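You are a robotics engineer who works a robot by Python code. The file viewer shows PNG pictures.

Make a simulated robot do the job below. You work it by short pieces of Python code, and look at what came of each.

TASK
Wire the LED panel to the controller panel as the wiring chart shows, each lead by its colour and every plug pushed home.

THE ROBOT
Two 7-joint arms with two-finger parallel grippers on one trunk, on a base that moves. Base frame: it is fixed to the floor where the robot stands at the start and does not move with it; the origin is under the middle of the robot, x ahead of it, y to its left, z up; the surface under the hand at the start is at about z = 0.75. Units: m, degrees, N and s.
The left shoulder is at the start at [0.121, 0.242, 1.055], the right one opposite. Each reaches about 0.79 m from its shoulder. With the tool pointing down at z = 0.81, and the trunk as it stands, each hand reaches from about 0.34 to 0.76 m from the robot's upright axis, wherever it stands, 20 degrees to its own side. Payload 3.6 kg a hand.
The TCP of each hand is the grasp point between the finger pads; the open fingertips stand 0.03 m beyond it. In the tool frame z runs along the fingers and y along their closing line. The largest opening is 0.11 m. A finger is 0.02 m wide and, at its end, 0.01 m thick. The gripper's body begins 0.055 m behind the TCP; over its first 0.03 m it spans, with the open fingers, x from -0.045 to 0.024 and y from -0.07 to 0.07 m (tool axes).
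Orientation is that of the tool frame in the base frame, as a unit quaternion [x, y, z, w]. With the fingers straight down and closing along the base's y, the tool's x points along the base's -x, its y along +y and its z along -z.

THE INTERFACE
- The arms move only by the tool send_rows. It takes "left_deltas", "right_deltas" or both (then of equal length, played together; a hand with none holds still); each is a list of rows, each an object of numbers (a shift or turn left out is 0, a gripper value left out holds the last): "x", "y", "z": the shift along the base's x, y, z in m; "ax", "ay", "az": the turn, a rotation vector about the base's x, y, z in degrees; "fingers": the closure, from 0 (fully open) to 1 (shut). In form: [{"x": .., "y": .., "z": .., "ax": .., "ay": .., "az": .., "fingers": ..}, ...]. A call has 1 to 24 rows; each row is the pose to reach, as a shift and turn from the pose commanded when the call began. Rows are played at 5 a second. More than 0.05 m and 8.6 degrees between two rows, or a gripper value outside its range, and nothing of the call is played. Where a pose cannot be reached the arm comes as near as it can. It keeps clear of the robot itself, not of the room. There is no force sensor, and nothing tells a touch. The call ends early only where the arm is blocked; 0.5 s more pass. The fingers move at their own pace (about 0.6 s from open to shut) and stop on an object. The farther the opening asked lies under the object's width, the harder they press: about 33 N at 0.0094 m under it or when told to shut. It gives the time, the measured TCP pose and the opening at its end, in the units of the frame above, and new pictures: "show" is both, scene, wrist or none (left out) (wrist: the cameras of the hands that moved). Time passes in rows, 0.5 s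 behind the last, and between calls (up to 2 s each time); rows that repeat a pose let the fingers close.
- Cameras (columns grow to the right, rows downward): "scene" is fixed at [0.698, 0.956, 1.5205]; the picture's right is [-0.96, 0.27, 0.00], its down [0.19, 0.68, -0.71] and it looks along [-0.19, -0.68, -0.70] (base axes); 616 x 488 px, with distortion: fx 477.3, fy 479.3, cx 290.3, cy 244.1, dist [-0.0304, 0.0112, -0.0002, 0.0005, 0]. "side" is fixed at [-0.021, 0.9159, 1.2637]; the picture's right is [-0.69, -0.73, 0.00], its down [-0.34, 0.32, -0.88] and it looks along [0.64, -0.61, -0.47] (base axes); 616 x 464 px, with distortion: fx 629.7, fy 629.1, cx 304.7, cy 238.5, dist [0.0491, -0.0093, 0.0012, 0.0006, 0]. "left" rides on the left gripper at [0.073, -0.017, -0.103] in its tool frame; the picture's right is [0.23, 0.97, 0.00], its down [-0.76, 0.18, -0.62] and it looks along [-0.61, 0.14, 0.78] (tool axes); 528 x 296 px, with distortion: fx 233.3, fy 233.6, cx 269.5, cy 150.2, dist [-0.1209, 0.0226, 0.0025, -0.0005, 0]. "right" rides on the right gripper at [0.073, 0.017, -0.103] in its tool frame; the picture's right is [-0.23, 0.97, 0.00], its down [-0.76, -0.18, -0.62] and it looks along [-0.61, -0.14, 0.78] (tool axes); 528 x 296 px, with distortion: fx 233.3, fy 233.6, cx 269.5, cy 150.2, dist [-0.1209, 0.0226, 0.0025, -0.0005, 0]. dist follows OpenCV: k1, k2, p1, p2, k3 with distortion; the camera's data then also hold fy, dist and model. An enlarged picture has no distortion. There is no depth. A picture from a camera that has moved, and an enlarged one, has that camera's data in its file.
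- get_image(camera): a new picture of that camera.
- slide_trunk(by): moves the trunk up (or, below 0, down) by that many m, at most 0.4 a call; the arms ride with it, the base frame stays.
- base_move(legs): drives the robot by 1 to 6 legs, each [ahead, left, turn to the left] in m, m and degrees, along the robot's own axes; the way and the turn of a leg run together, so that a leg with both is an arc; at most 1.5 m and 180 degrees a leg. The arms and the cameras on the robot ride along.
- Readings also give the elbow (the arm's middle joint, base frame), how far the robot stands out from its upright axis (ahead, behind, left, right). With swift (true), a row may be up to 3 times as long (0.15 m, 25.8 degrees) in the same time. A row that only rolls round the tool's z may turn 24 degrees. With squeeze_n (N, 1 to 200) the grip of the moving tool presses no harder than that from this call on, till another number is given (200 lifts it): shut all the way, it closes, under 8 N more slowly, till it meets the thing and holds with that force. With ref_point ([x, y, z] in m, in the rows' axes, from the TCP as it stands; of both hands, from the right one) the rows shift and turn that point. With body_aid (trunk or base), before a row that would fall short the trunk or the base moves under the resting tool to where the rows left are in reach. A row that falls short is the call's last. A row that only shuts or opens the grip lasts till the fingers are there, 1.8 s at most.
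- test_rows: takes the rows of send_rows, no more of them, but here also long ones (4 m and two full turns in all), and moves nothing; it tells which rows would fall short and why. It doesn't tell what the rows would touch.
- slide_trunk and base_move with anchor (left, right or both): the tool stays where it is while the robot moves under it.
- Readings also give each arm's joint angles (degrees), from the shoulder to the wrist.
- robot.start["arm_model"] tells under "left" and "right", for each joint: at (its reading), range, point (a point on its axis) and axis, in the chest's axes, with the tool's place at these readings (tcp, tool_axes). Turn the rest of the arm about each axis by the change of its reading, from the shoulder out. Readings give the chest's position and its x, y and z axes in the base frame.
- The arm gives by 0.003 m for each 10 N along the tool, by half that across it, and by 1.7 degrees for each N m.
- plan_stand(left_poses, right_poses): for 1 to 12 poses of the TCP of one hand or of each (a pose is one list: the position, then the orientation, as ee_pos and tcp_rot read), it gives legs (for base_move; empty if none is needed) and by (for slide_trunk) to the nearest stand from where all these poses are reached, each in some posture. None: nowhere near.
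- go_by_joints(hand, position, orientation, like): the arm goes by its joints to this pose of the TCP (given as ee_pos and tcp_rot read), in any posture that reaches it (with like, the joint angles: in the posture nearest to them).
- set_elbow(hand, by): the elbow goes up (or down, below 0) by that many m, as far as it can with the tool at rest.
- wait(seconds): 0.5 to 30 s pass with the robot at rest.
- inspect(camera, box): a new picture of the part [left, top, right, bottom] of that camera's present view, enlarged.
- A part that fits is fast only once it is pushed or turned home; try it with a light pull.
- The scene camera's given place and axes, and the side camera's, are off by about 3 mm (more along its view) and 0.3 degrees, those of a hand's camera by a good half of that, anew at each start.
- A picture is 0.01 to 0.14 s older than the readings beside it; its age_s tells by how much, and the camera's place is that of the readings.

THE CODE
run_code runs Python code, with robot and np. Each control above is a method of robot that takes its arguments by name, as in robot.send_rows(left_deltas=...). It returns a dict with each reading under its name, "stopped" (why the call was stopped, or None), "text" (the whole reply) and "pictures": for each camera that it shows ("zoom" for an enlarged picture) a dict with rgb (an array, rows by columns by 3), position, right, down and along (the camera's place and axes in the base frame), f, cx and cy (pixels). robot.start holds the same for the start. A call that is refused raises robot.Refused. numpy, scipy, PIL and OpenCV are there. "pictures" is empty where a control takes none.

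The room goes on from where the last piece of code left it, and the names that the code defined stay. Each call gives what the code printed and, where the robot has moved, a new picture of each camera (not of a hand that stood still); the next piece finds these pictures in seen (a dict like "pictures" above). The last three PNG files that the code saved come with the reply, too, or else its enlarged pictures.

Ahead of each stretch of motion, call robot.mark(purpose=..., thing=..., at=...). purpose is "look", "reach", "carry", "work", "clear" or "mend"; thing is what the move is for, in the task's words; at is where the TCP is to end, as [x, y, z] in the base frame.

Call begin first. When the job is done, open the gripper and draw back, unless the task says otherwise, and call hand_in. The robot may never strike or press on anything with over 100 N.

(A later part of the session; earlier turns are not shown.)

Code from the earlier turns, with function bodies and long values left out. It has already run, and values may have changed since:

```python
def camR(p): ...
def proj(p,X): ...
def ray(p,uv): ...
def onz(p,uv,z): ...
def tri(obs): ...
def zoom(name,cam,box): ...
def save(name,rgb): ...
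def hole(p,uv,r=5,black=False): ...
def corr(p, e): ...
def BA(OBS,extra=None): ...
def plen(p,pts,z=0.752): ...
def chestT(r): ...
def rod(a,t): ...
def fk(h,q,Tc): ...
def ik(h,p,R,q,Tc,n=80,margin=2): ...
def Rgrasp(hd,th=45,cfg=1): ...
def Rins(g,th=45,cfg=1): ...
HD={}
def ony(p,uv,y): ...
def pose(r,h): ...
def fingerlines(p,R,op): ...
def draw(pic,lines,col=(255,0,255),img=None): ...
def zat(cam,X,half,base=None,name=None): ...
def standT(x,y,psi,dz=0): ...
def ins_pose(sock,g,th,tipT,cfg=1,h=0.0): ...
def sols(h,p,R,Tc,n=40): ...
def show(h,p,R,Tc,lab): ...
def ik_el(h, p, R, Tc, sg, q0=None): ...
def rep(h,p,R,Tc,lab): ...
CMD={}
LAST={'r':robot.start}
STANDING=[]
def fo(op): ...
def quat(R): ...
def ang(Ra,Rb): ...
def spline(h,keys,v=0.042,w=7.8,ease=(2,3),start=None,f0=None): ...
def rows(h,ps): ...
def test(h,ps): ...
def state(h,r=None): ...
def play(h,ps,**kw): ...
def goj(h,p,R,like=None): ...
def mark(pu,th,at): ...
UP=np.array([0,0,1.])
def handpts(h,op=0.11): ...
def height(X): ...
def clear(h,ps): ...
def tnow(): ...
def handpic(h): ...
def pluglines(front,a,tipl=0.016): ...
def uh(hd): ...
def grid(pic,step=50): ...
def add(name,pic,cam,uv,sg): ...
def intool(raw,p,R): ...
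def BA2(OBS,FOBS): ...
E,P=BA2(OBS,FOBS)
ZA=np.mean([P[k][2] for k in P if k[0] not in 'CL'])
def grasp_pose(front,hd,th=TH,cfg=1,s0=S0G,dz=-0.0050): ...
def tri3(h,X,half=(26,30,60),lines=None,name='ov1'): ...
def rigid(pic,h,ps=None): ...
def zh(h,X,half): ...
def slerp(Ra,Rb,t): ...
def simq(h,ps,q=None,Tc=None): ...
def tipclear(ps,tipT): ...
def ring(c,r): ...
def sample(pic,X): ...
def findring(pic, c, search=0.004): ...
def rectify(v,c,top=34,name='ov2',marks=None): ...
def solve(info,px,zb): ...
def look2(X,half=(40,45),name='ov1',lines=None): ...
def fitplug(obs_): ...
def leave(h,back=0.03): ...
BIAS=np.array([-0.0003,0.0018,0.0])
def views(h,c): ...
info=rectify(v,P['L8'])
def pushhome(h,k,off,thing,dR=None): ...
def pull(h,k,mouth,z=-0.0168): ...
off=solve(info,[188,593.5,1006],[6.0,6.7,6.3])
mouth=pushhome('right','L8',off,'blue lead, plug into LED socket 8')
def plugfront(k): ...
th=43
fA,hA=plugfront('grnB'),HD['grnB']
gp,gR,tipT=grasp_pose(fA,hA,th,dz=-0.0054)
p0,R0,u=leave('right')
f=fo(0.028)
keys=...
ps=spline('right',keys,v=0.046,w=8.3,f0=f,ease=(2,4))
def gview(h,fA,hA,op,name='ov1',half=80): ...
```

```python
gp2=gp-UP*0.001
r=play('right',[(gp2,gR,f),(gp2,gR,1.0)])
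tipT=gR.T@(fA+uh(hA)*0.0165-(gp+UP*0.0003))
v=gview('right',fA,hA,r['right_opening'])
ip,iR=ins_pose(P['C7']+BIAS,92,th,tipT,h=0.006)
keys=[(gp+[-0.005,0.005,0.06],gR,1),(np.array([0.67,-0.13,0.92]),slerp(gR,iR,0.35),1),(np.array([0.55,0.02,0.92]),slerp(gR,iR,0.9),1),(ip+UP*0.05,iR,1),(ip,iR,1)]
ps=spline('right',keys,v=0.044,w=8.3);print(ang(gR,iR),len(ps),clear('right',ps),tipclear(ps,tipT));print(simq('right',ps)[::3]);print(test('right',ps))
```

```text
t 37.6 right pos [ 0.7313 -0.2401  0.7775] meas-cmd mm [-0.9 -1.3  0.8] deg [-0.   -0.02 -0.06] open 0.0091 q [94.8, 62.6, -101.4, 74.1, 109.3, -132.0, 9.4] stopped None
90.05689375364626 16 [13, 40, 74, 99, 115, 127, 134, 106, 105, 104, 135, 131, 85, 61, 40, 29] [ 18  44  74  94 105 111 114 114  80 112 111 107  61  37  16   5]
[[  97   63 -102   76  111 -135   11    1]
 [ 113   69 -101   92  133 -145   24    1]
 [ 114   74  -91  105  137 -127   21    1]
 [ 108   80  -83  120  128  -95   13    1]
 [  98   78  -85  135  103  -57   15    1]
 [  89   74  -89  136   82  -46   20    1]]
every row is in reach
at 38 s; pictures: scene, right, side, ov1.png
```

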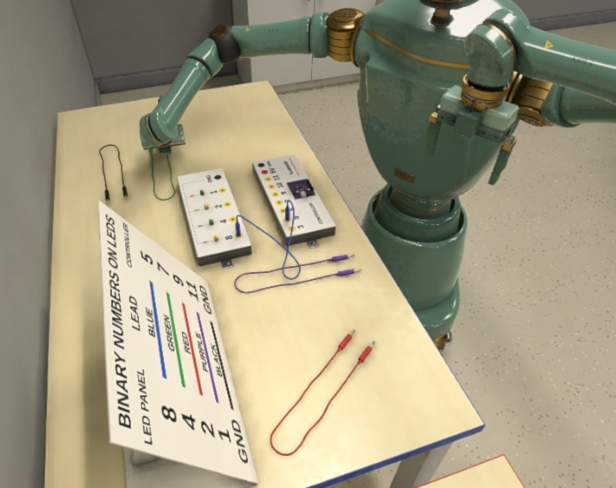

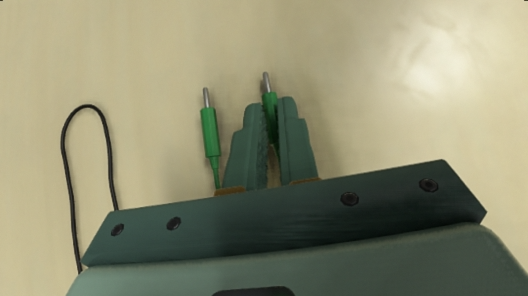

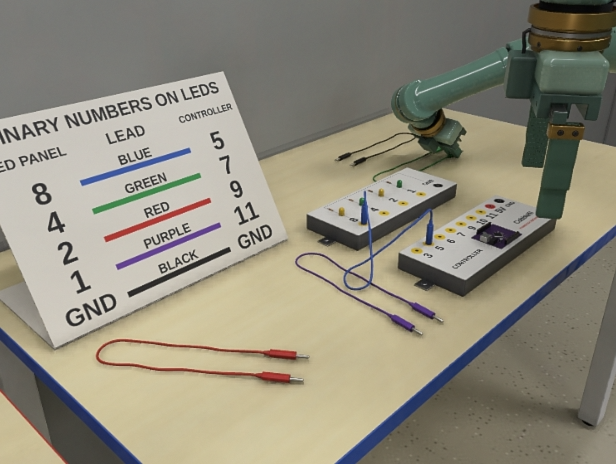

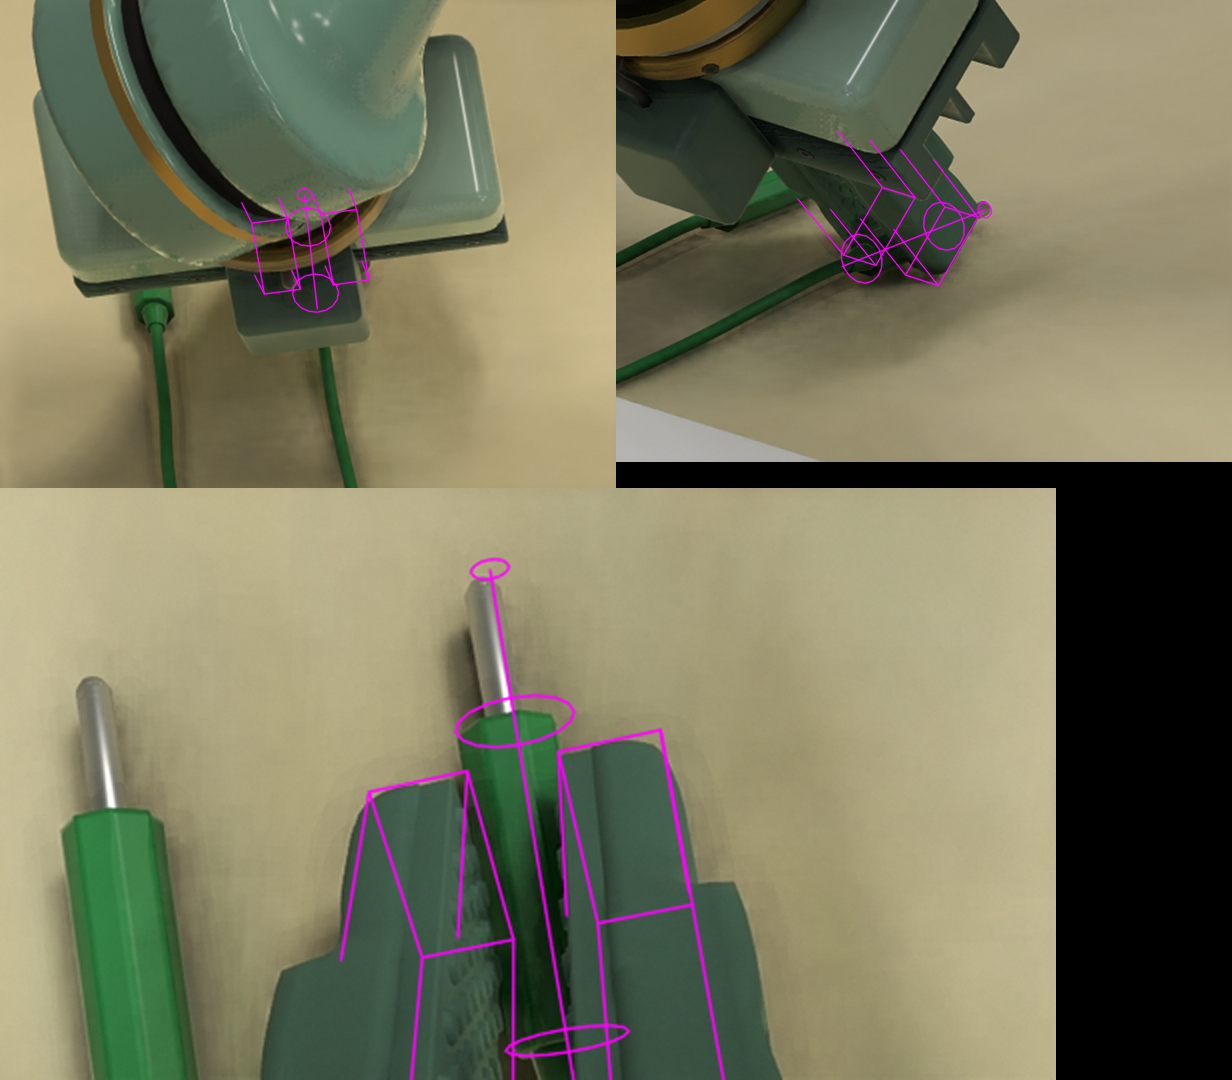

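```python
mark('carry','green lead, plug to controller socket 7',ip)
r=play('right',ps)
v=views('right',P['C7']);info=rectify(v,P['C7'])
a,b=look2(np.array([0.63,-0.06,0.8]),(85,110),'ov1')
```

```text
t 41.2 right pos [0.4906 0.0791 0.8413] meas-cmd mm [ 0.  -1.7  0.2] deg [ 0.08  0.06 -0.15] open 0.0091 q [90.7, 75.0, -90.7, 135.9, 81.8, -45.6, 20.3] stopped None
scene ring seen at [0.03 0.59 0.  ] r 9.07 lat [-0.97  0.24  0.  ] elev 40
side ring seen at [-0.63  0.84  0.  ] r 9.09 lat [-0.85 -0.53  0.  ] elev 27
right ring seen at [0.57 2.16 0.  ] r 9.03 lat [ 1.   -0.07  0.  ] elev 30
at 41 s; pictures: scene, right, side, ov2.png, ov1.png
```

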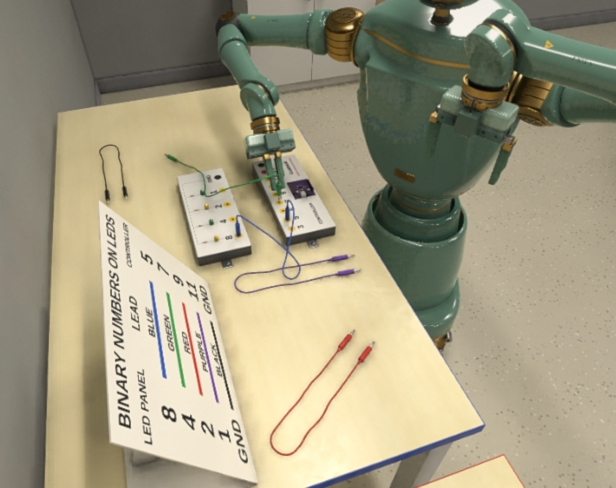

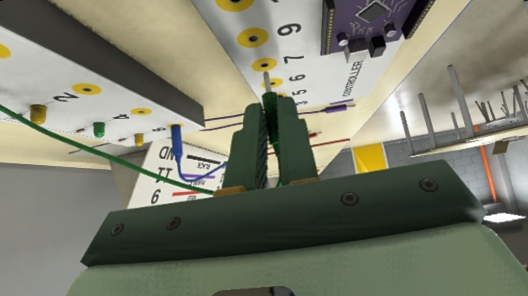

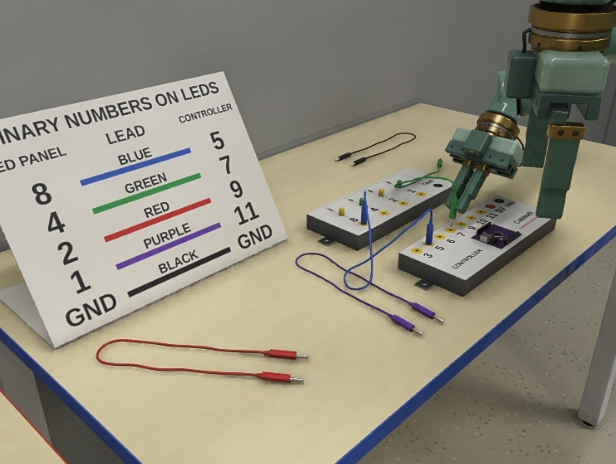

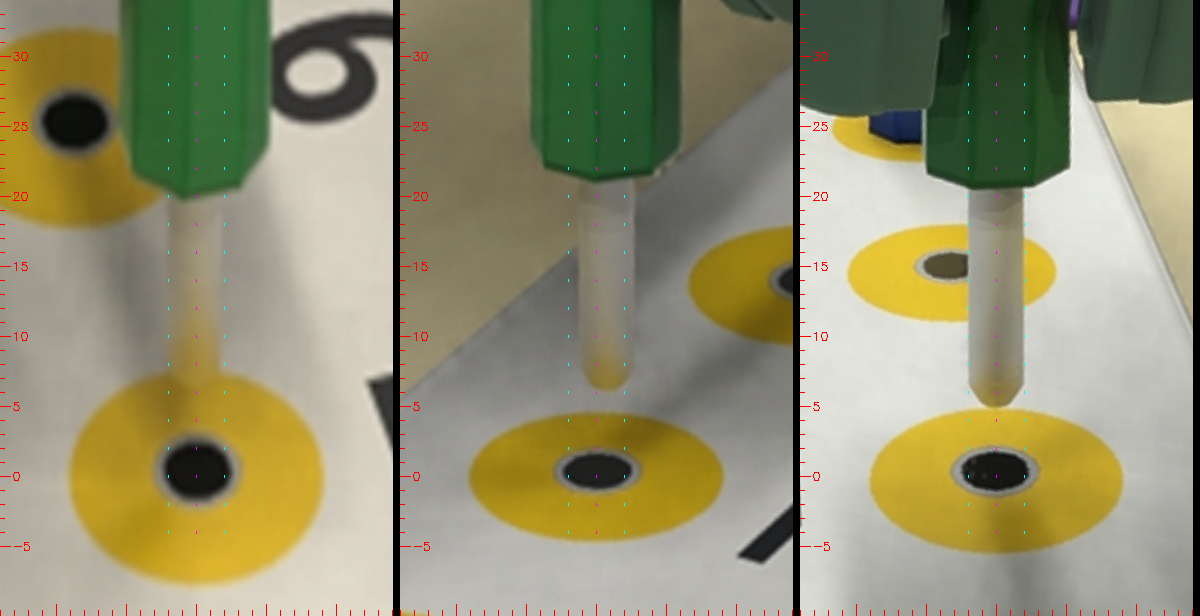

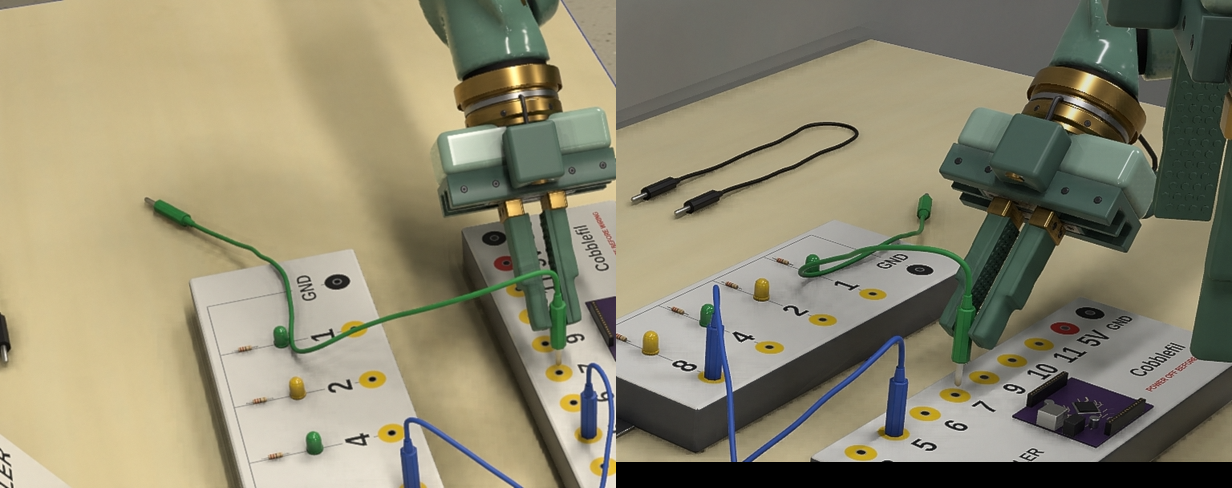

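```python
off=solve(info,[193.5,607,995.5],[6.3,6.1,4.9])
mouth=pushhome('right','C7',off,'green lead, plug into controller socket 7')
if LAST['r']['right_ee_pos'][2]-CMD['right'][0][2]<0.0055: pull('right','C7',mouth,z=-0.0165)
a,b=look2(np.array([0.72,-0.17,0.755]),(30,36),'ov3')
```

```text
tip-hole mm [-0.1285 -1.2343  6.1312] resid (sigmas) [ 0.0569  0.079  -0.1296  0.0639 -0.0349 -0.143 ]
t 43.2 right pos [0.4898 0.0808 0.8181] meas-cmd mm [-0.9 -1.2  4.1] deg [ 0.23 -0.24 -0.27] open 0.0091 q [86.9, 73.7, -91.6, 134.3, 75.9, -42.7, 20.7] stopped None
scene ring seen at [0.02 0.59 0.  ] r 9.08 lat [-0.97  0.24  0.  ] elev 40
side ring seen at [-0.63  0.85  0.  ] r 9.1 lat [-0.85 -0.53  0.  ] elev 27
right ring seen at [-2.74 -4.03  0.  ] r 8.78 lat [ 1.   -0.05  0.  ] elev 22
t 43.9 right pos [0.49   0.081  0.8182] meas-cmd mm [-0.7 -1.  -0.3] deg [ 0.   -0.02 -0.18] open 0.0091 q [87.2, 73.7, -91.6, 134.3, 76.9, -43.0, 20.3] stopped None
scene ring seen at [0.02 0.59 0.  ] r 9.08 lat [-0.97  0.24  0.  ] elev 40
side ring seen at [-0.63  0.85  0.  ] r 9.1 lat [-0.85 -0.53  0.  ] elev 27
right ring seen at [0.72 3.16 0.  ] r 9.11 lat [ 1.   -0.07  0.  ] elev 23
at 44 s; pictures: scene, right, side, ov1.png, ov2.png, ov3.png
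```

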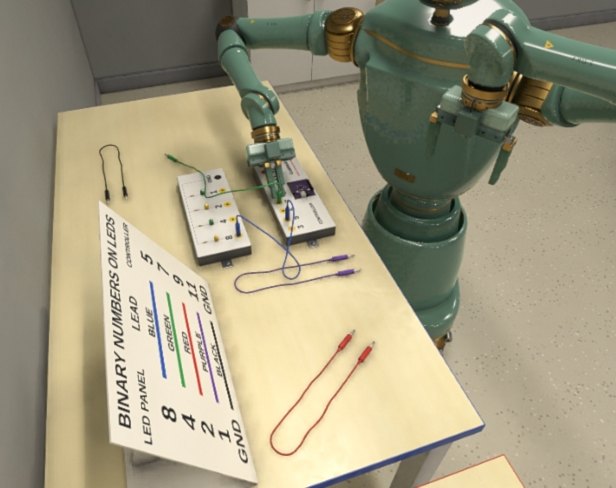

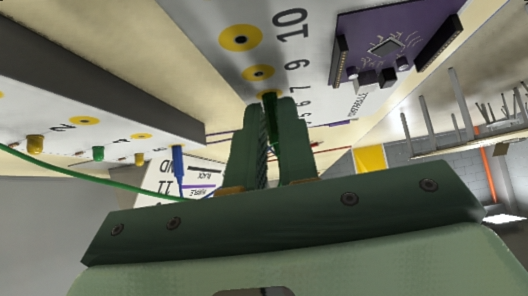

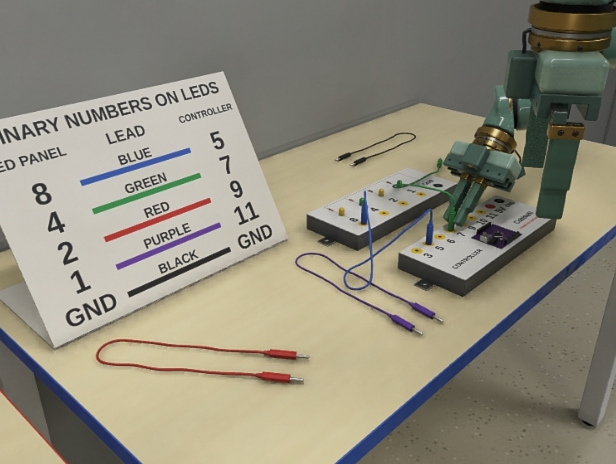

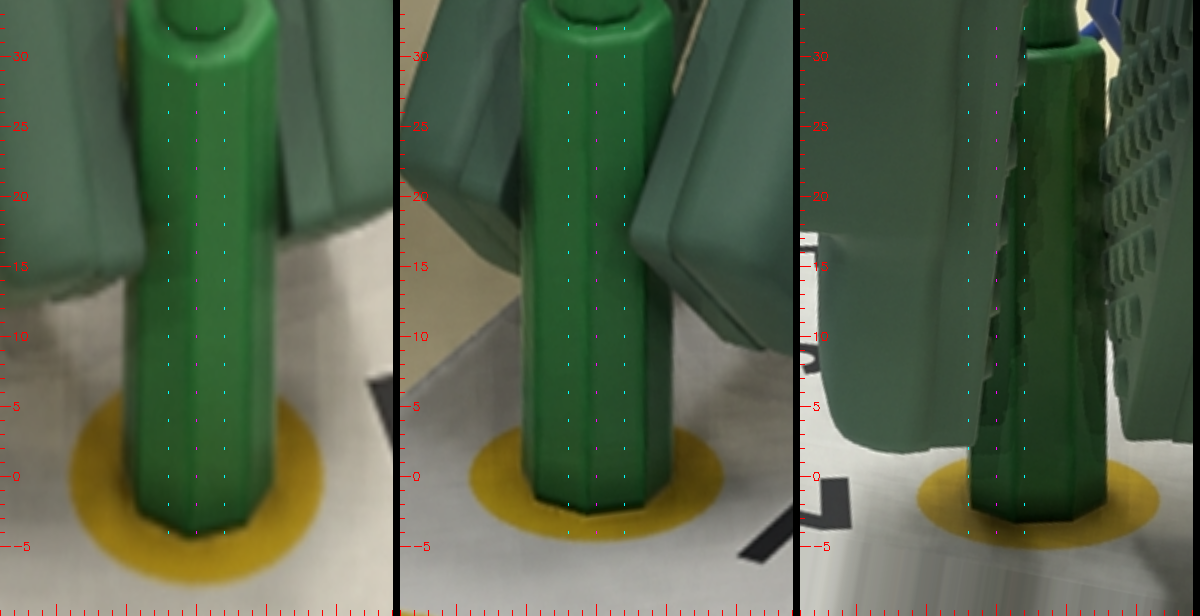

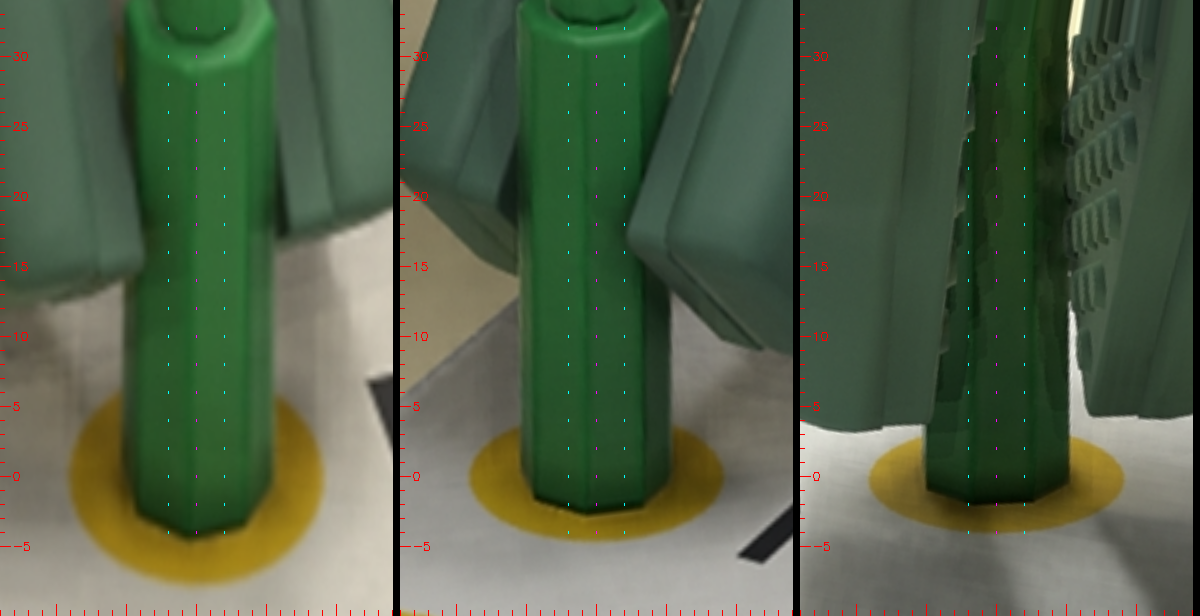

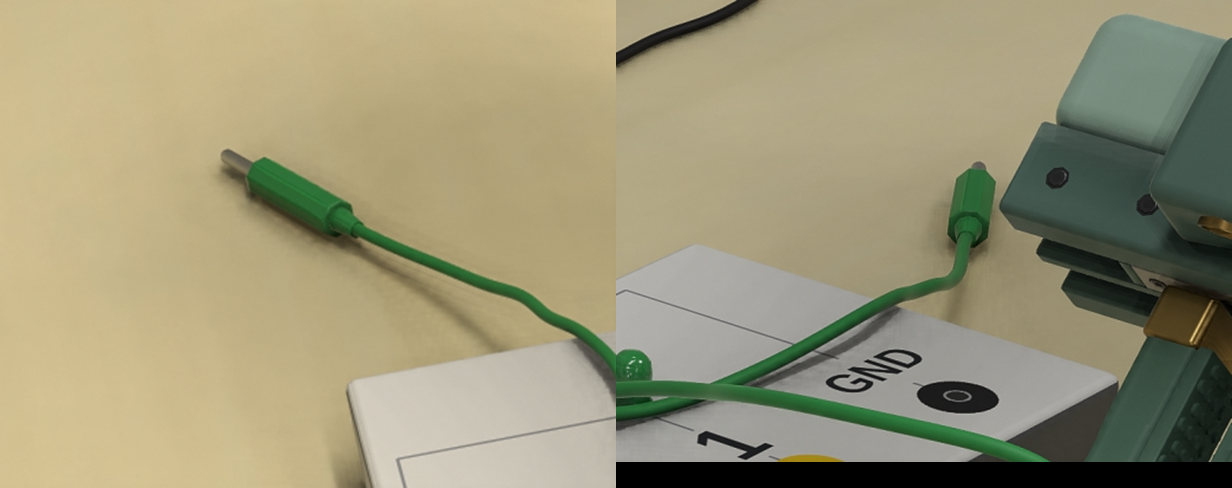

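```python
o=[(a,(223,154),(260,177),(339,218)),(b,(363,167),(359,185),(352,228))]
fA,hA=fitplug(o)
for i in (1,2,3): print(tri([(o[0][0],o[0][i]),(o[1][0],o[1][i])]))
def handpts(h,op=0.11):
    sy=0.017 if h=='right' else -0.017
    pts=[(x,s*(op/2+d),0.03) for x in(-.01,.01) for s in(1,-1) for d in(0,.01)]
    pts+=[(x,y,z) for x in(-.024,.024) for y in np.linspace(-.058,.058,9) for z in(-.055,-.085,-.115)]
    pts+=[(-.047,y,z) for y in(-.022,0,.022) for z in(-.065,-.09,-.12)]
    pts+=[(x,sy+y,z) for x,z in[(.064,-.112),(.083,-.095),(.1,-.115),(.08,-.135)] for y in(-.015,.015)]
    pts+=[(.05*np.cos(a),.05*np.sin(a),z) for a in np.linspace(0,6.28,8) for z in(-.15,-.19,-.23)]
    return np.array(pts)
fA=fA+BIAS
for th in (44,47,50):
    gp,gR,tipT=grasp_pose(fA,hA,th);X=handpts('right',.03)@gR.T+gp;d=X[:,2]-height(X);print(th,'\n',np.c_[X,d][np.argsort(d)[[4,5,6,8,9,10]]])
```

```text
front [ 0.7306 -0.2053] heading -56.9 resid px [-1.9 -3.1  0.3 -2.3  0.4  4.5 -0.5 -4.1  0.3  1.1  0.6  5.5]
(array([ 0.7397, -0.2196,  0.7543]), [np.float64(8.12877533061193e-06), np.float64(8.12877533072711e-06)])
(array([ 0.7307, -0.2049,  0.7554]), [np.float64(0.00041320207808654845), np.float64(0.00041320207808658396)])
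(array([ 0.7119, -0.1762,  0.7571]), [np.float64(7.999308052681036e-05), np.float64(7.999308052704444e-05)])
44 
 [[ 0.7139 -0.2058  0.7647  0.0147]
 [ 0.7055 -0.2112  0.7647  0.0147]
 [ 0.739  -0.1894  0.7647  0.0147]
 [ 0.6859 -0.0952  0.7897  0.0397]
 [ 0.6674 -0.1072  0.7897  0.0397]
 [ 0.649  -0.1192  0.7897  0.0397]]
47 
 [[ 0.7143 -0.2064  0.764   0.014 ]
 [ 0.7059 -0.2118  0.764   0.014 ]
 [ 0.7394 -0.19    0.764   0.014 ]
 [ 0.6871 -0.097   0.7946  0.0446]
 [ 0.6686 -0.109   0.7946  0.0446]
 [ 0.6502 -0.121   0.7946  0.0446]]
50 
 [[ 0.7147 -0.207   0.7632  0.0132]
 [ 0.7063 -0.2124  0.7632  0.0132]
 [ 0.7398 -0.1906  0.7632  0.0132]
 [ 0.6884 -0.099   0.7993  0.0493]
 [ 0.67   -0.1111  0.7993  0.0493]
 [ 0.6516 -0.1231  0.7993  0.0493]]
at 44 s; pictures: none, as the robot has not moved
```

```python
th=46;gp,gR,tipT=grasp_pose(fA,hA,th,dz=-0.0054)
p0,R0,u=leave('right');f=fo(0.028)
keys=[(p0-u*0.03+UP*0.03,R0,f),(p0-u*0.06+UP*0.11,slerp(R0,gR,0.1),f),(np.array([0.62,-0.08,0.92]),slerp(R0,gR,0.6),f),(gp+UP*0.09,gR,f),(gp+UP*0.03,gR,f),(gp,gR,f)]
ps=spline('right',keys,v=0.046,w=8.3,f0=f,ease=(2,4));print(len(ps),clear('right',ps));print(simq('right',ps)[::3]);t=test('right',ps);print(t)
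assert t=='every row is in reach'
mark('clear','green lead, plug in controller socket 7',keys[0][0])
play('right',[(p0,R0,f)])
mark('reach','green lead, second plug',gp)
r=play('right',ps)
v=gview('right',fA,hA,0.028)
```

```text
17 [17, 41, 81, 102, 107, 140, 111, 107, 101, 122, 113, 102, 85, 54, 27, 9, 0]
[[  89   76  -91  136   80  -44   18    1]
 [ 105   84  -83  137  116  -75   13    1]
 [ 111   78  -84  125  128 -109   12    1]
 [ 111   74  -90  116  126 -131    9    1]
 [ 103   72  -95  108  106 -137   -2    1]
 [  92   69  -97  102   89 -123   -8    1]]
every row is in reach
t 44.7 right pos [0.4907 0.0823 0.8179] meas-cmd mm [-0.   0.3 -0.6] deg [-0.29  0.11 -0.3 ] open 0.028 q [87.3, 73.4, -91.5, 134.2, 77.0, -43.4, 20.7] stopped None
t 48.5 right pos [ 0.712  -0.1742  0.7792] meas-cmd mm [0.6 0.3 0.7] deg [ 0.21  0.16 -0.19] open 0.028 q [93.0, 69.1, -98.1, 101.7, 88.7, -122.4, -7.6] stopped None
at 49 s; pictures: scene, right, side, ov1.png
```

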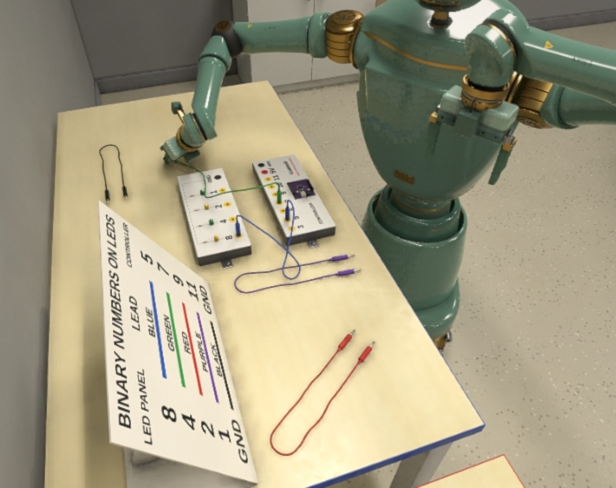

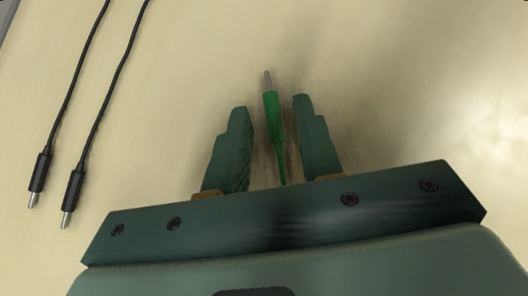

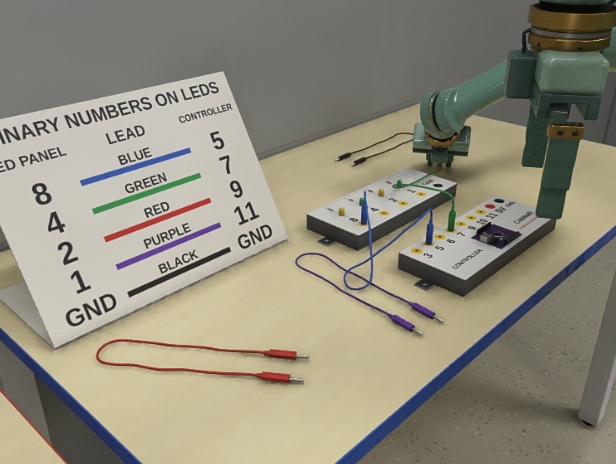

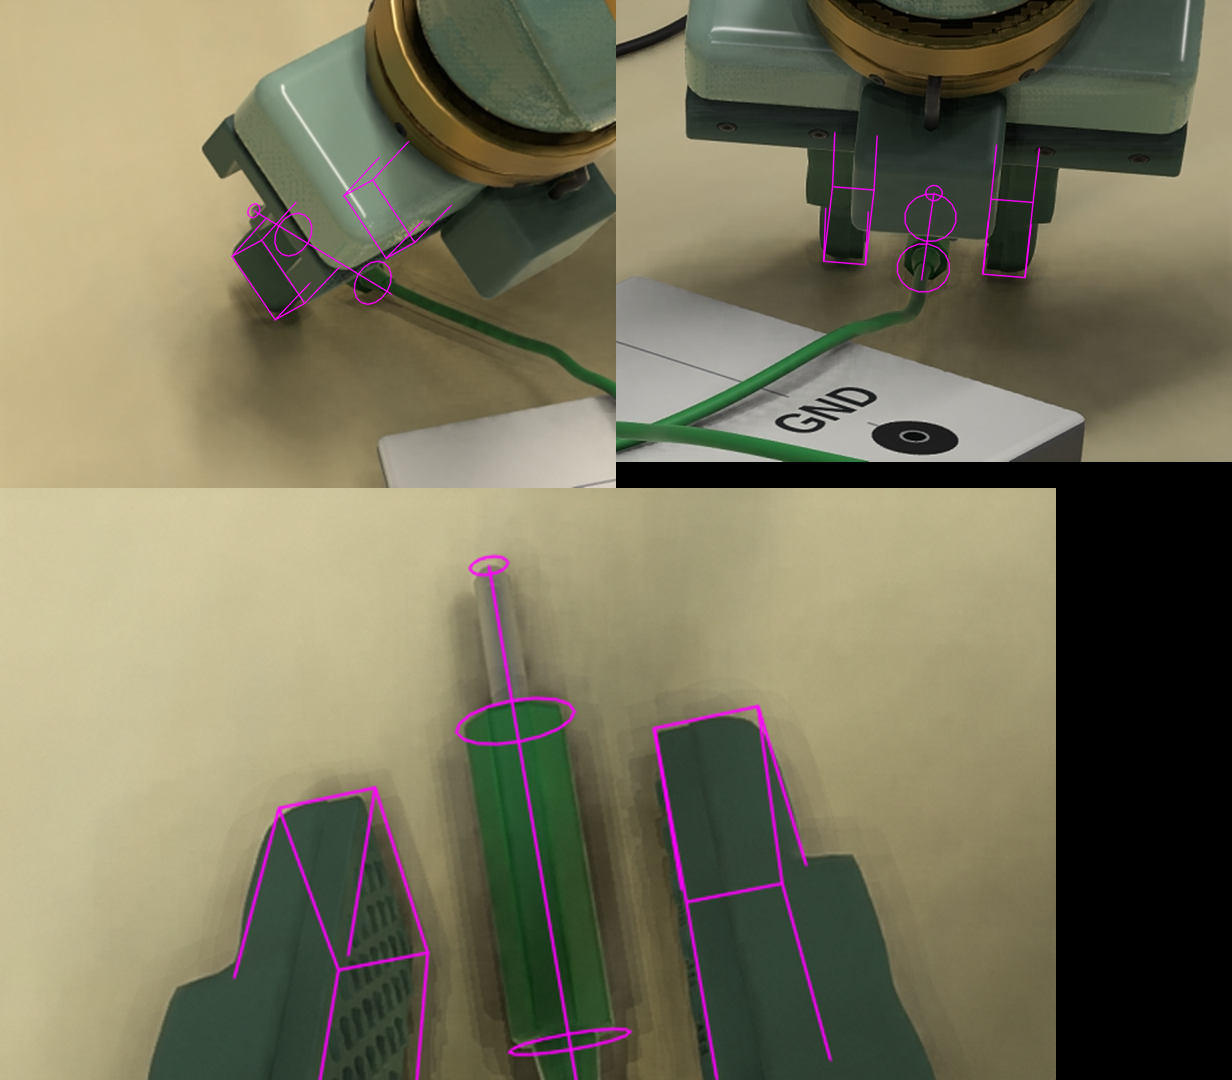

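```python
r=play('right',[(gp,gR,1.0)])
assert 0.008<r['right_opening']<0.0115
tipT=gR.T@(fA+uh(hA)*0.0172-UP*0.001-gp)
ip,iR=ins_pose(P['L4']+BIAS,82,th-3,tipT,h=0.006)
keys=[(gp+[-0.005,0.005,0.07],gR,1),(np.array([0.66,-0.08,1.0]),slerp(gR,iR,0.5),1),(np.array([0.57,0.16,1.07]),iR,1),(np.array([0.555,0.35,1.02]),iR,1)]
ps=spline('right',keys,v=0.048,w=8.3,ease=(2,1));print(len(ps),clear('right',ps));t=test('right',ps);print(t);assert t=='every row is in reach'
mark('carry','green lead, plug to LED socket 4 with the slack laid clear',ip)
r=play('right',ps)
a,b=look2(np.array([0.53,0.2,0.88]),(110,160),'ov1')
```

```text
t 49.5 right pos [ 0.71   -0.1753  0.7792] meas-cmd mm [-1.4 -0.8  0.7] deg [ 0.07 -0.   -0.06] open 0.0092 q [92.9, 69.1, -98.1, 101.9, 88.7, -122.6, -7.3] stopped None
18 [15, 45, 87, 120, 146, 170, 161, 180, 196, 211, 223, 232, 236, 235, 239, 256, 246, 241]
every row is in reach
t 53.7 right pos [0.5547 0.3488 1.022 ] meas-cmd mm [-0.3 -1.2  2. ] deg [-0.18 -0.17 -0.18] open 0.0092 q [111.9, 22.5, -78.7, 83.9, 102.2, -73.7, 37.7] stopped None
at 54 s; pictures: scene, right, side, ov1.png
```

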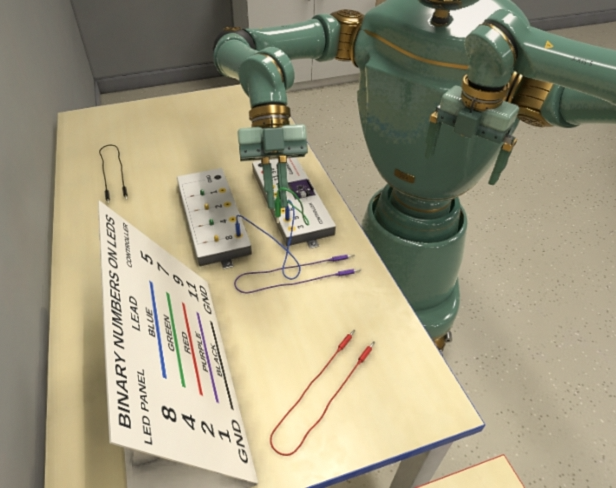

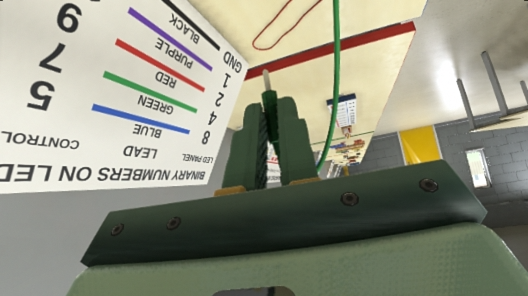

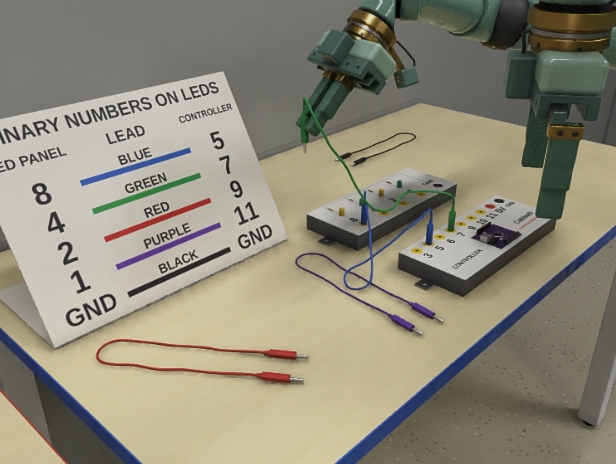

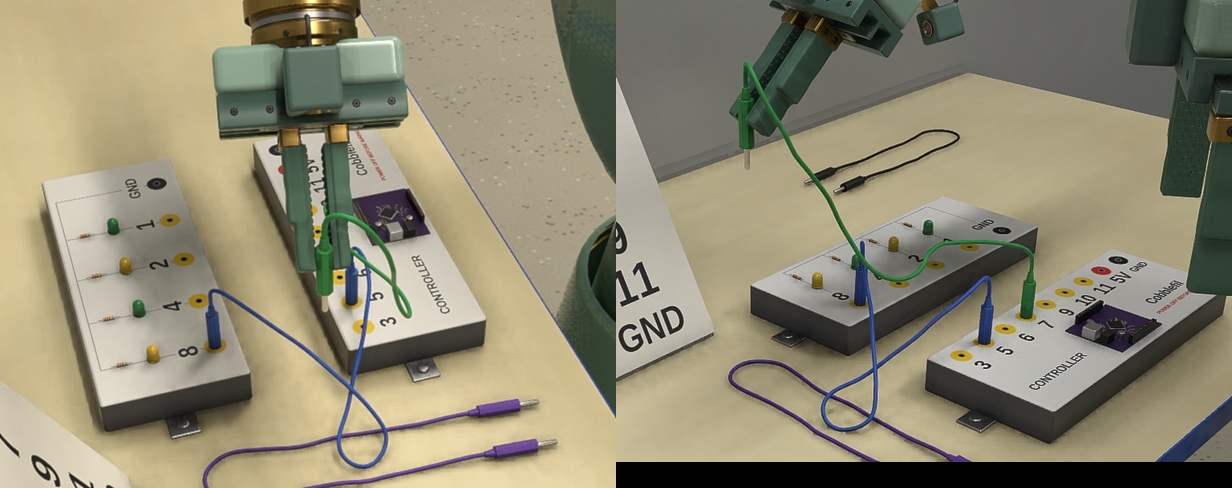

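```python
keys=[(np.array([0.585,0.27,0.95]),iR,1),(ip+UP*0.10,iR,1),(ip+UP*0.04,iR,1),(ip,iR,1)]
ps=spline('right',keys,v=0.045,w=8.3,ease=(1,3));print(np.array([p+R@tipT for p,R,_ in ps]))
r=play('right',ps)
v=views('right',P['L4']);info=rectify(v,P['L4'])
```

```text
[[0.5638 0.3551 0.9536]
 [0.5749 0.3208 0.9294]
 [0.585  0.2834 0.9098]
 [0.5935 0.2429 0.8968]
 [0.5998 0.2002 0.8919]
 [0.6053 0.1579 0.884 ]
 [0.6085 0.1328 0.8536]
 [0.6085 0.1328 0.821 ]
 [0.6085 0.1328 0.7993]
 [0.6085 0.1328 0.7884]]
t 56.2 right pos [0.6039 0.1113 0.8418] meas-cmd mm [-1.7 -0.3  0.4] deg [-0.28 -0.11 -0.07] open 0.0092 q [85.6, 66.3, -79.2, 114.4, 90.9, -49.9, 14.7] stopped None
scene ring seen at [-0.1  0.3  0. ] r 9.03 lat [-0.99  0.11  0.  ] elev 42
side ring seen at [-0.63  0.49  0.  ] r 9.05 lat [-0.78 -0.63  0.  ] elev 26
right ring seen at [0.75 1.33 0.  ] r 9.07 lat [ 0.97 -0.25  0.  ] elev 30
at 56 s; pictures: scene, right, side, ov2.png
```

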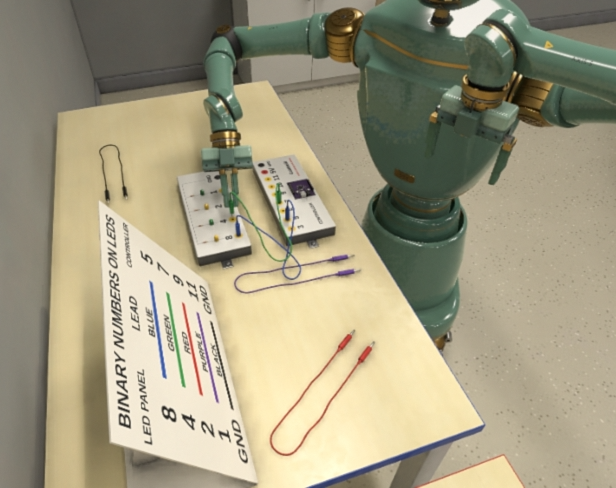

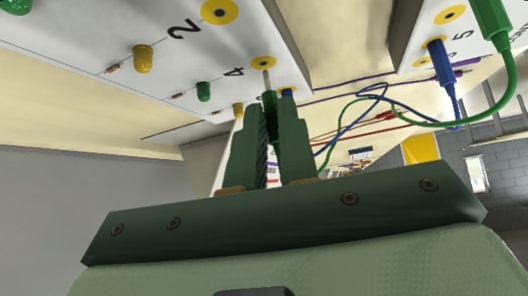

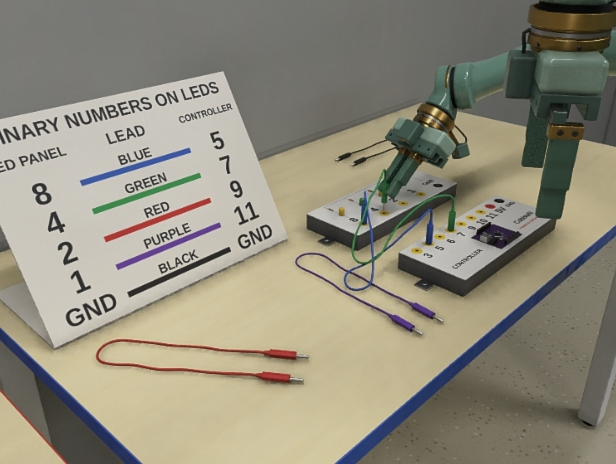

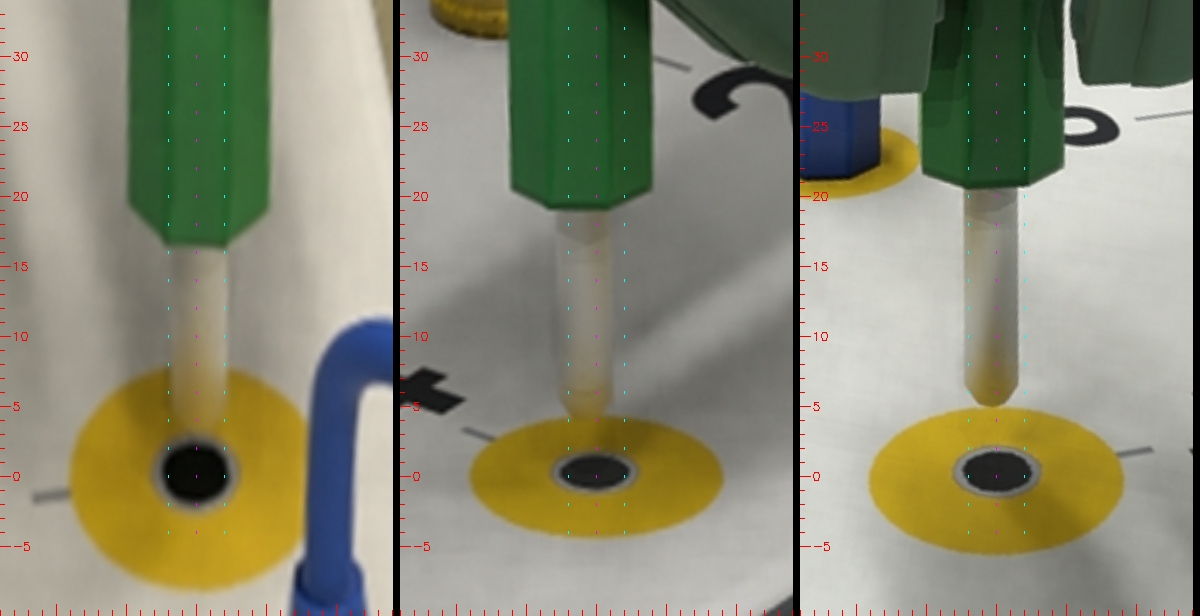

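```python
off=solve(info,[199,585.5,991],[2.9,4.0,5.0])
mouth=pushhome('right','L4',off,'green lead, plug into LED socket 4')
if LAST['r']['right_ee_pos'][2]-CMD['right'][0][2]<0.0055: pull('right','L4',mouth,z=-0.0165)
```

```text
tip-hole mm [-0.0549  1.2524  4.9143] resid (sigmas) [-0.143   0.0749  0.0515 -0.1754 -0.0544  0.1005]
t 58.1 right pos [0.6054 0.1109 0.8184] meas-cmd mm [-0.2  0.5  2.9] deg [ 0.59 -0.17 -0.07] open 0.0092 q [82.2, 66.1, -79.7, 113.2, 87.9, -45.7, 12.4] stopped None
scene ring seen at [-0.11  0.3   0.  ] r 9.04 lat [-0.99  0.11  0.  ] elev 42
side ring seen at [-0.63  0.49  0.  ] r 9.06 lat [-0.78 -0.63  0.  ] elev 26
right ring seen at [-3.   -3.16  0.  ] r 8.72 lat [ 0.97 -0.23  0.  ] elev 22
t 58.7 right pos [0.6056 0.1113 0.8186] meas-cmd mm [-0.   0.9 -1.4] deg [ 0.09  0.01 -0.01] open 0.0092 q [82.6, 66.0, -79.7, 113.2, 88.3, -46.6, 12.8] stopped None
scene ring seen at [-0.11  0.29  0.  ] r 9.04 lat [-0.99  0.11  0.  ] elev 42
side ring seen at [-0.63  0.49  0.  ] r 9.06 lat [-0.78 -0.63  0.  ] elev 26
right ring seen at [0.99 2.67 0.  ] r 9.15 lat [ 0.97 -0.24  0.  ] elev 23
at 59 s; pictures: scene, right, side, ov1.png, ov2.png
```

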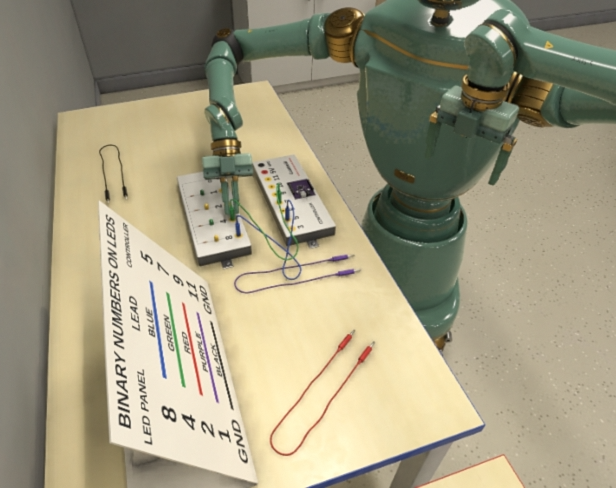

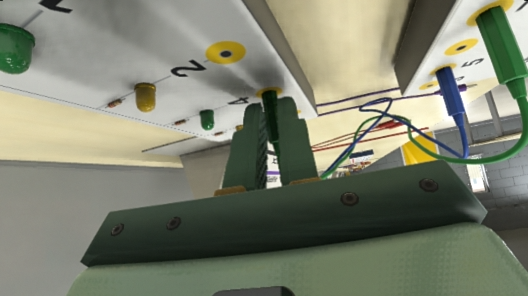

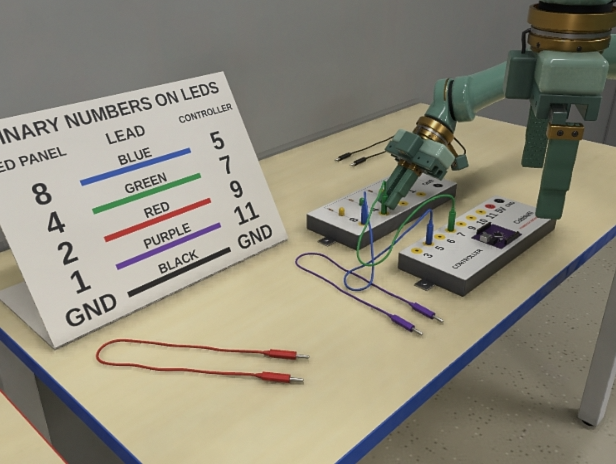

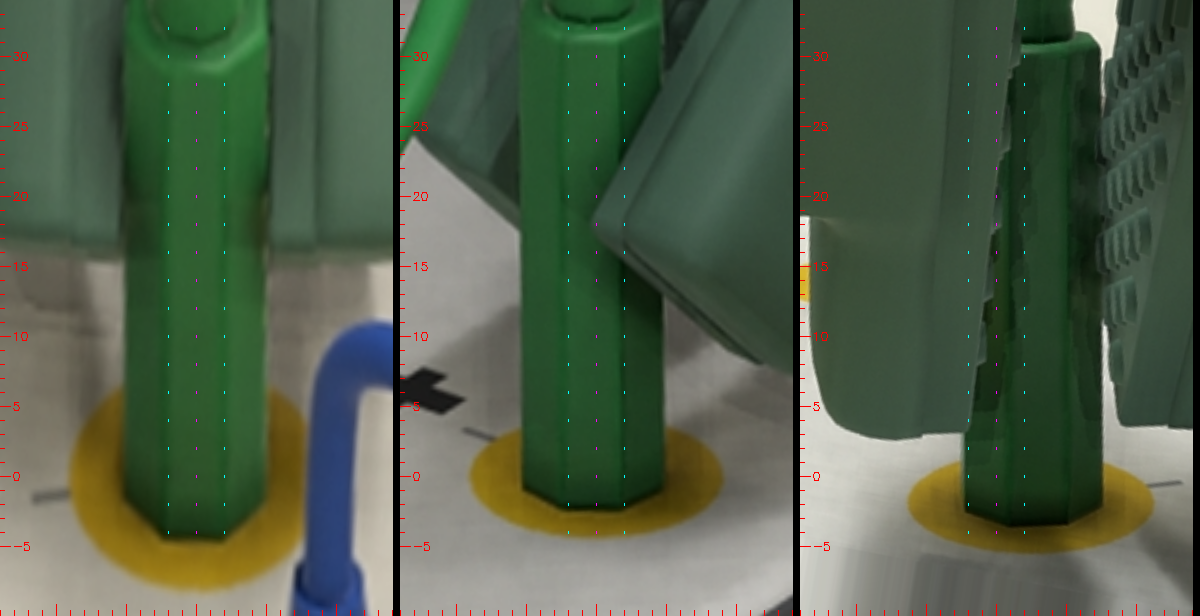

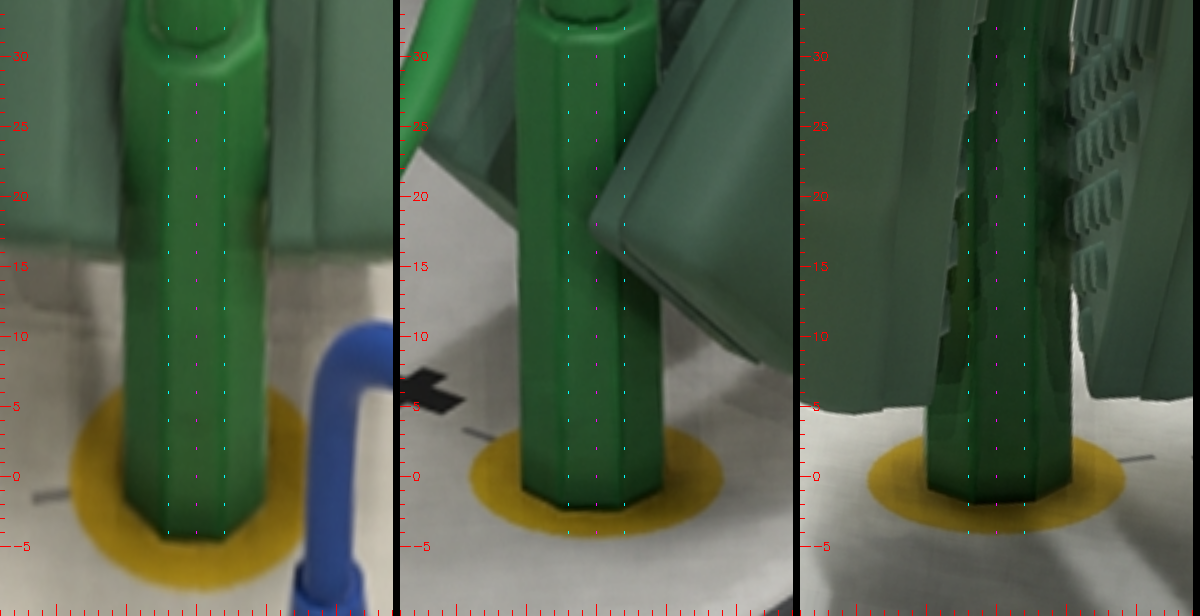

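```python
TR=standT(0.09,-0.085,37)
for k in ['blkB']:
    p,R,tT=grasp_pose(plugfront(k),HD[k],44);rep('right',p,R,TR,k);rep('right',p+UP*0.09,R,TR,k+' pre')
p,R,_=grasp_pose(np.array([0.88,-0.06,0]),45,44);rep('right',p,R,TR,'A turned')
for k,g in [('CG',125),('CG',150),('LG',100),('LG',125)]:
    p,R=ins_pose(P[k],g,44,tT);rep('right',p,R,TR,k+' g%d'%g)
```

```text
blkB 1 [[104, 65, -120, 60, -37, 63, -112, 62, -33, 104], [72, 65, -66, 60, -72, 73, -102, 60, -34, 98], [61, 62, -44, 60, -87, 80, -100, 60, -34, 95]]
blkB -1 [[89, 67, -93, 60, 162, -67, 111, 61, -34, 101], [84, 67, -86, 60, 159, -69, 113, 61, -34, 100], [70, 65, -62, 60, 147, -74, 120, 60, -34, 98]]
blkB pre 1 [[127, 67, -134, 67, -42, 67, -104, 61, -35, 109], [77, 69, -58, 67, -82, 83, -93, 60, -36, 100], [67, 66, -41, 67, -93, 89, -93, 60, -35, 98]]
blkB pre -1 [[110, 71, -106, 67, 162, -72, 122, 61, -36, 106], [92, 71, -81, 67, 153, -77, 129, 60, -36, 103], [68, 66, -42, 67, 139, -89, 139, 60, -35, 98]]
A turned 1 [[112, 75, -124, 94, -124, 21, 29, 59, -38, 105], [84, 77, -90, 94, -123, 28, 18, 58, -39, 102], [53, 74, -52, 94, -126, 38, 7, 57, -39, 98]]
A turned -1 [[119, 73, -133, 94, 63, -18, -136, 60, -37, 106], [87, 77, -93, 94, 71, -28, -147, 59, -39, 102], [56, 74, -55, 94, 73, -37, -153, 57, -39, 98]]
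CG g125 1 [[97, 95, -102, 138, -81, 56, 102, 52, -46, 105], [88, 95, -92, 138, -80, 55, 102, 52, -45, 105], [80, 95, -85, 138, -79, 54, 102, 52, -45, 106]]
CG g125 -1 [[54, 96, -61, 138, 131, -51, -52, 53, -45, 107], [40, 97, -47, 138, 132, -49, -54, 53, -45, 108], [40, 97, -47, 138, 132, -49, -54, 53, -45, 108]]
CG g150 1 [[56, 81, -54, 127, -85, 83, 77, 56, -41, 101], [53, 81, -51, 127, -85, 84, 77, 56, -41, 101], [45, 79, -41, 127, -87, 86, 77, 56, -41, 100]]
CG g150 -1 [[58, 81, -56, 127, 143, -83, -55, 56, -41, 101], [53, 81, -51, 127, 143, -84, -54, 56, -41, 101], [53, 81, -51, 127, 143, -84, -54, 56, -41, 101]]
LG g100 1 [[106, 92, -108, 126, -82, 46, 123, 53, -45, 105], [106, 92, -108, 126, -82, 46, 123, 53, -45, 105], [106, 92, -108, 126, -82, 46, 123, 53, -45, 105]]
LG g100 -1 [[126, 93, -126, 126, 121, -47, -32, 53, -45, 104], [80, 92, -82, 126, 122, -45, -34, 53, -45, 105], [75, 92, -77, 126, 122, -44, -34, 53, -44, 105]]
LG g125 1 [[121, 82, -122, 112, -67, 65, 84, 57, -41, 106], [91, 83, -89, 112, -73, 69, 86, 57, -41, 104], [51, 80, -45, 112, -81, 76, 88, 56, -41, 101]]
LG g125 -1 [[121, 82, -122, 112, 148, -65, -61, 57, -41, 106], [71, 82, -67, 112, 144, -72, -53, 57, -41, 102], [59, 81, -54, 112, 142, -74, -51, 56, -41, 102]]
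at 59 s; pictures: none, as the robot has not moved
```

```python
p0,R0,u=leave('right');f=fo(0.028)
up1=np.array([0.60,-0.02,0.97])
keys=[(p0-u*0.03+UP*0.03,R0,f),(p0-u*0.07+UP*0.10,R0,f),(up1,R0,f)]
ps=spline('right',keys,v=0.046,w=8.3,f0=f,ease=(2,1));print(len(ps),clear('right',ps),test('right',ps));qs=simq('right',ps)[-1][:7];print(qs)
TR=chestT(LAST['r']).copy();TR[:2,3]+=[0.086,-0.055]
th=44;fA,hA=plugfront('blkB'),HD['blkB'];gp,gR,tipT=grasp_pose(fA,hA,th,dz=-0.0054)
pre=gp+np.array([-0.01,0,0.10])
q1,ok=ik('right',pre,gR,[95,68,-90,65,-62,73,-100],TR);print(q1,ok)
pj=[fk('right',qs+(q1-qs)*t,TR)[:2]+(f,) for t in np.linspace(0,1,11)]
print(clear('right',pj));print(np.array([p[0] for p in pj]))
```

```text
6 [18, 41, 79, 113, 143, 158] every row is in reach
[ 97  91 -70 123 126 -67   1]
[100.4699  71.4853 -90.64    71.8461 -67.1032  73.6256 -91.6572] True
[158, 202, 225, 240, 255, 254, 245, 234, 202, 157, 99]
[[ 0.6847 -0.0723  0.9707]
 [ 0.7584 -0.0674  0.9859]
 [ 0.8184 -0.0683  1.0108]
 [ 0.8596 -0.0692  1.0392]
 [ 0.8809 -0.0658  1.0631]
 [ 0.8852 -0.0565  1.0739]
 [ 0.8781 -0.0443  1.0656]
 [ 0.8659 -0.0353  1.0363]
 [ 0.8543 -0.037   0.9893]
 [ 0.8465 -0.0557  0.9329]
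 [ 0.8431 -0.0934  0.8779]]
at 59 s; pictures: scene, side
```

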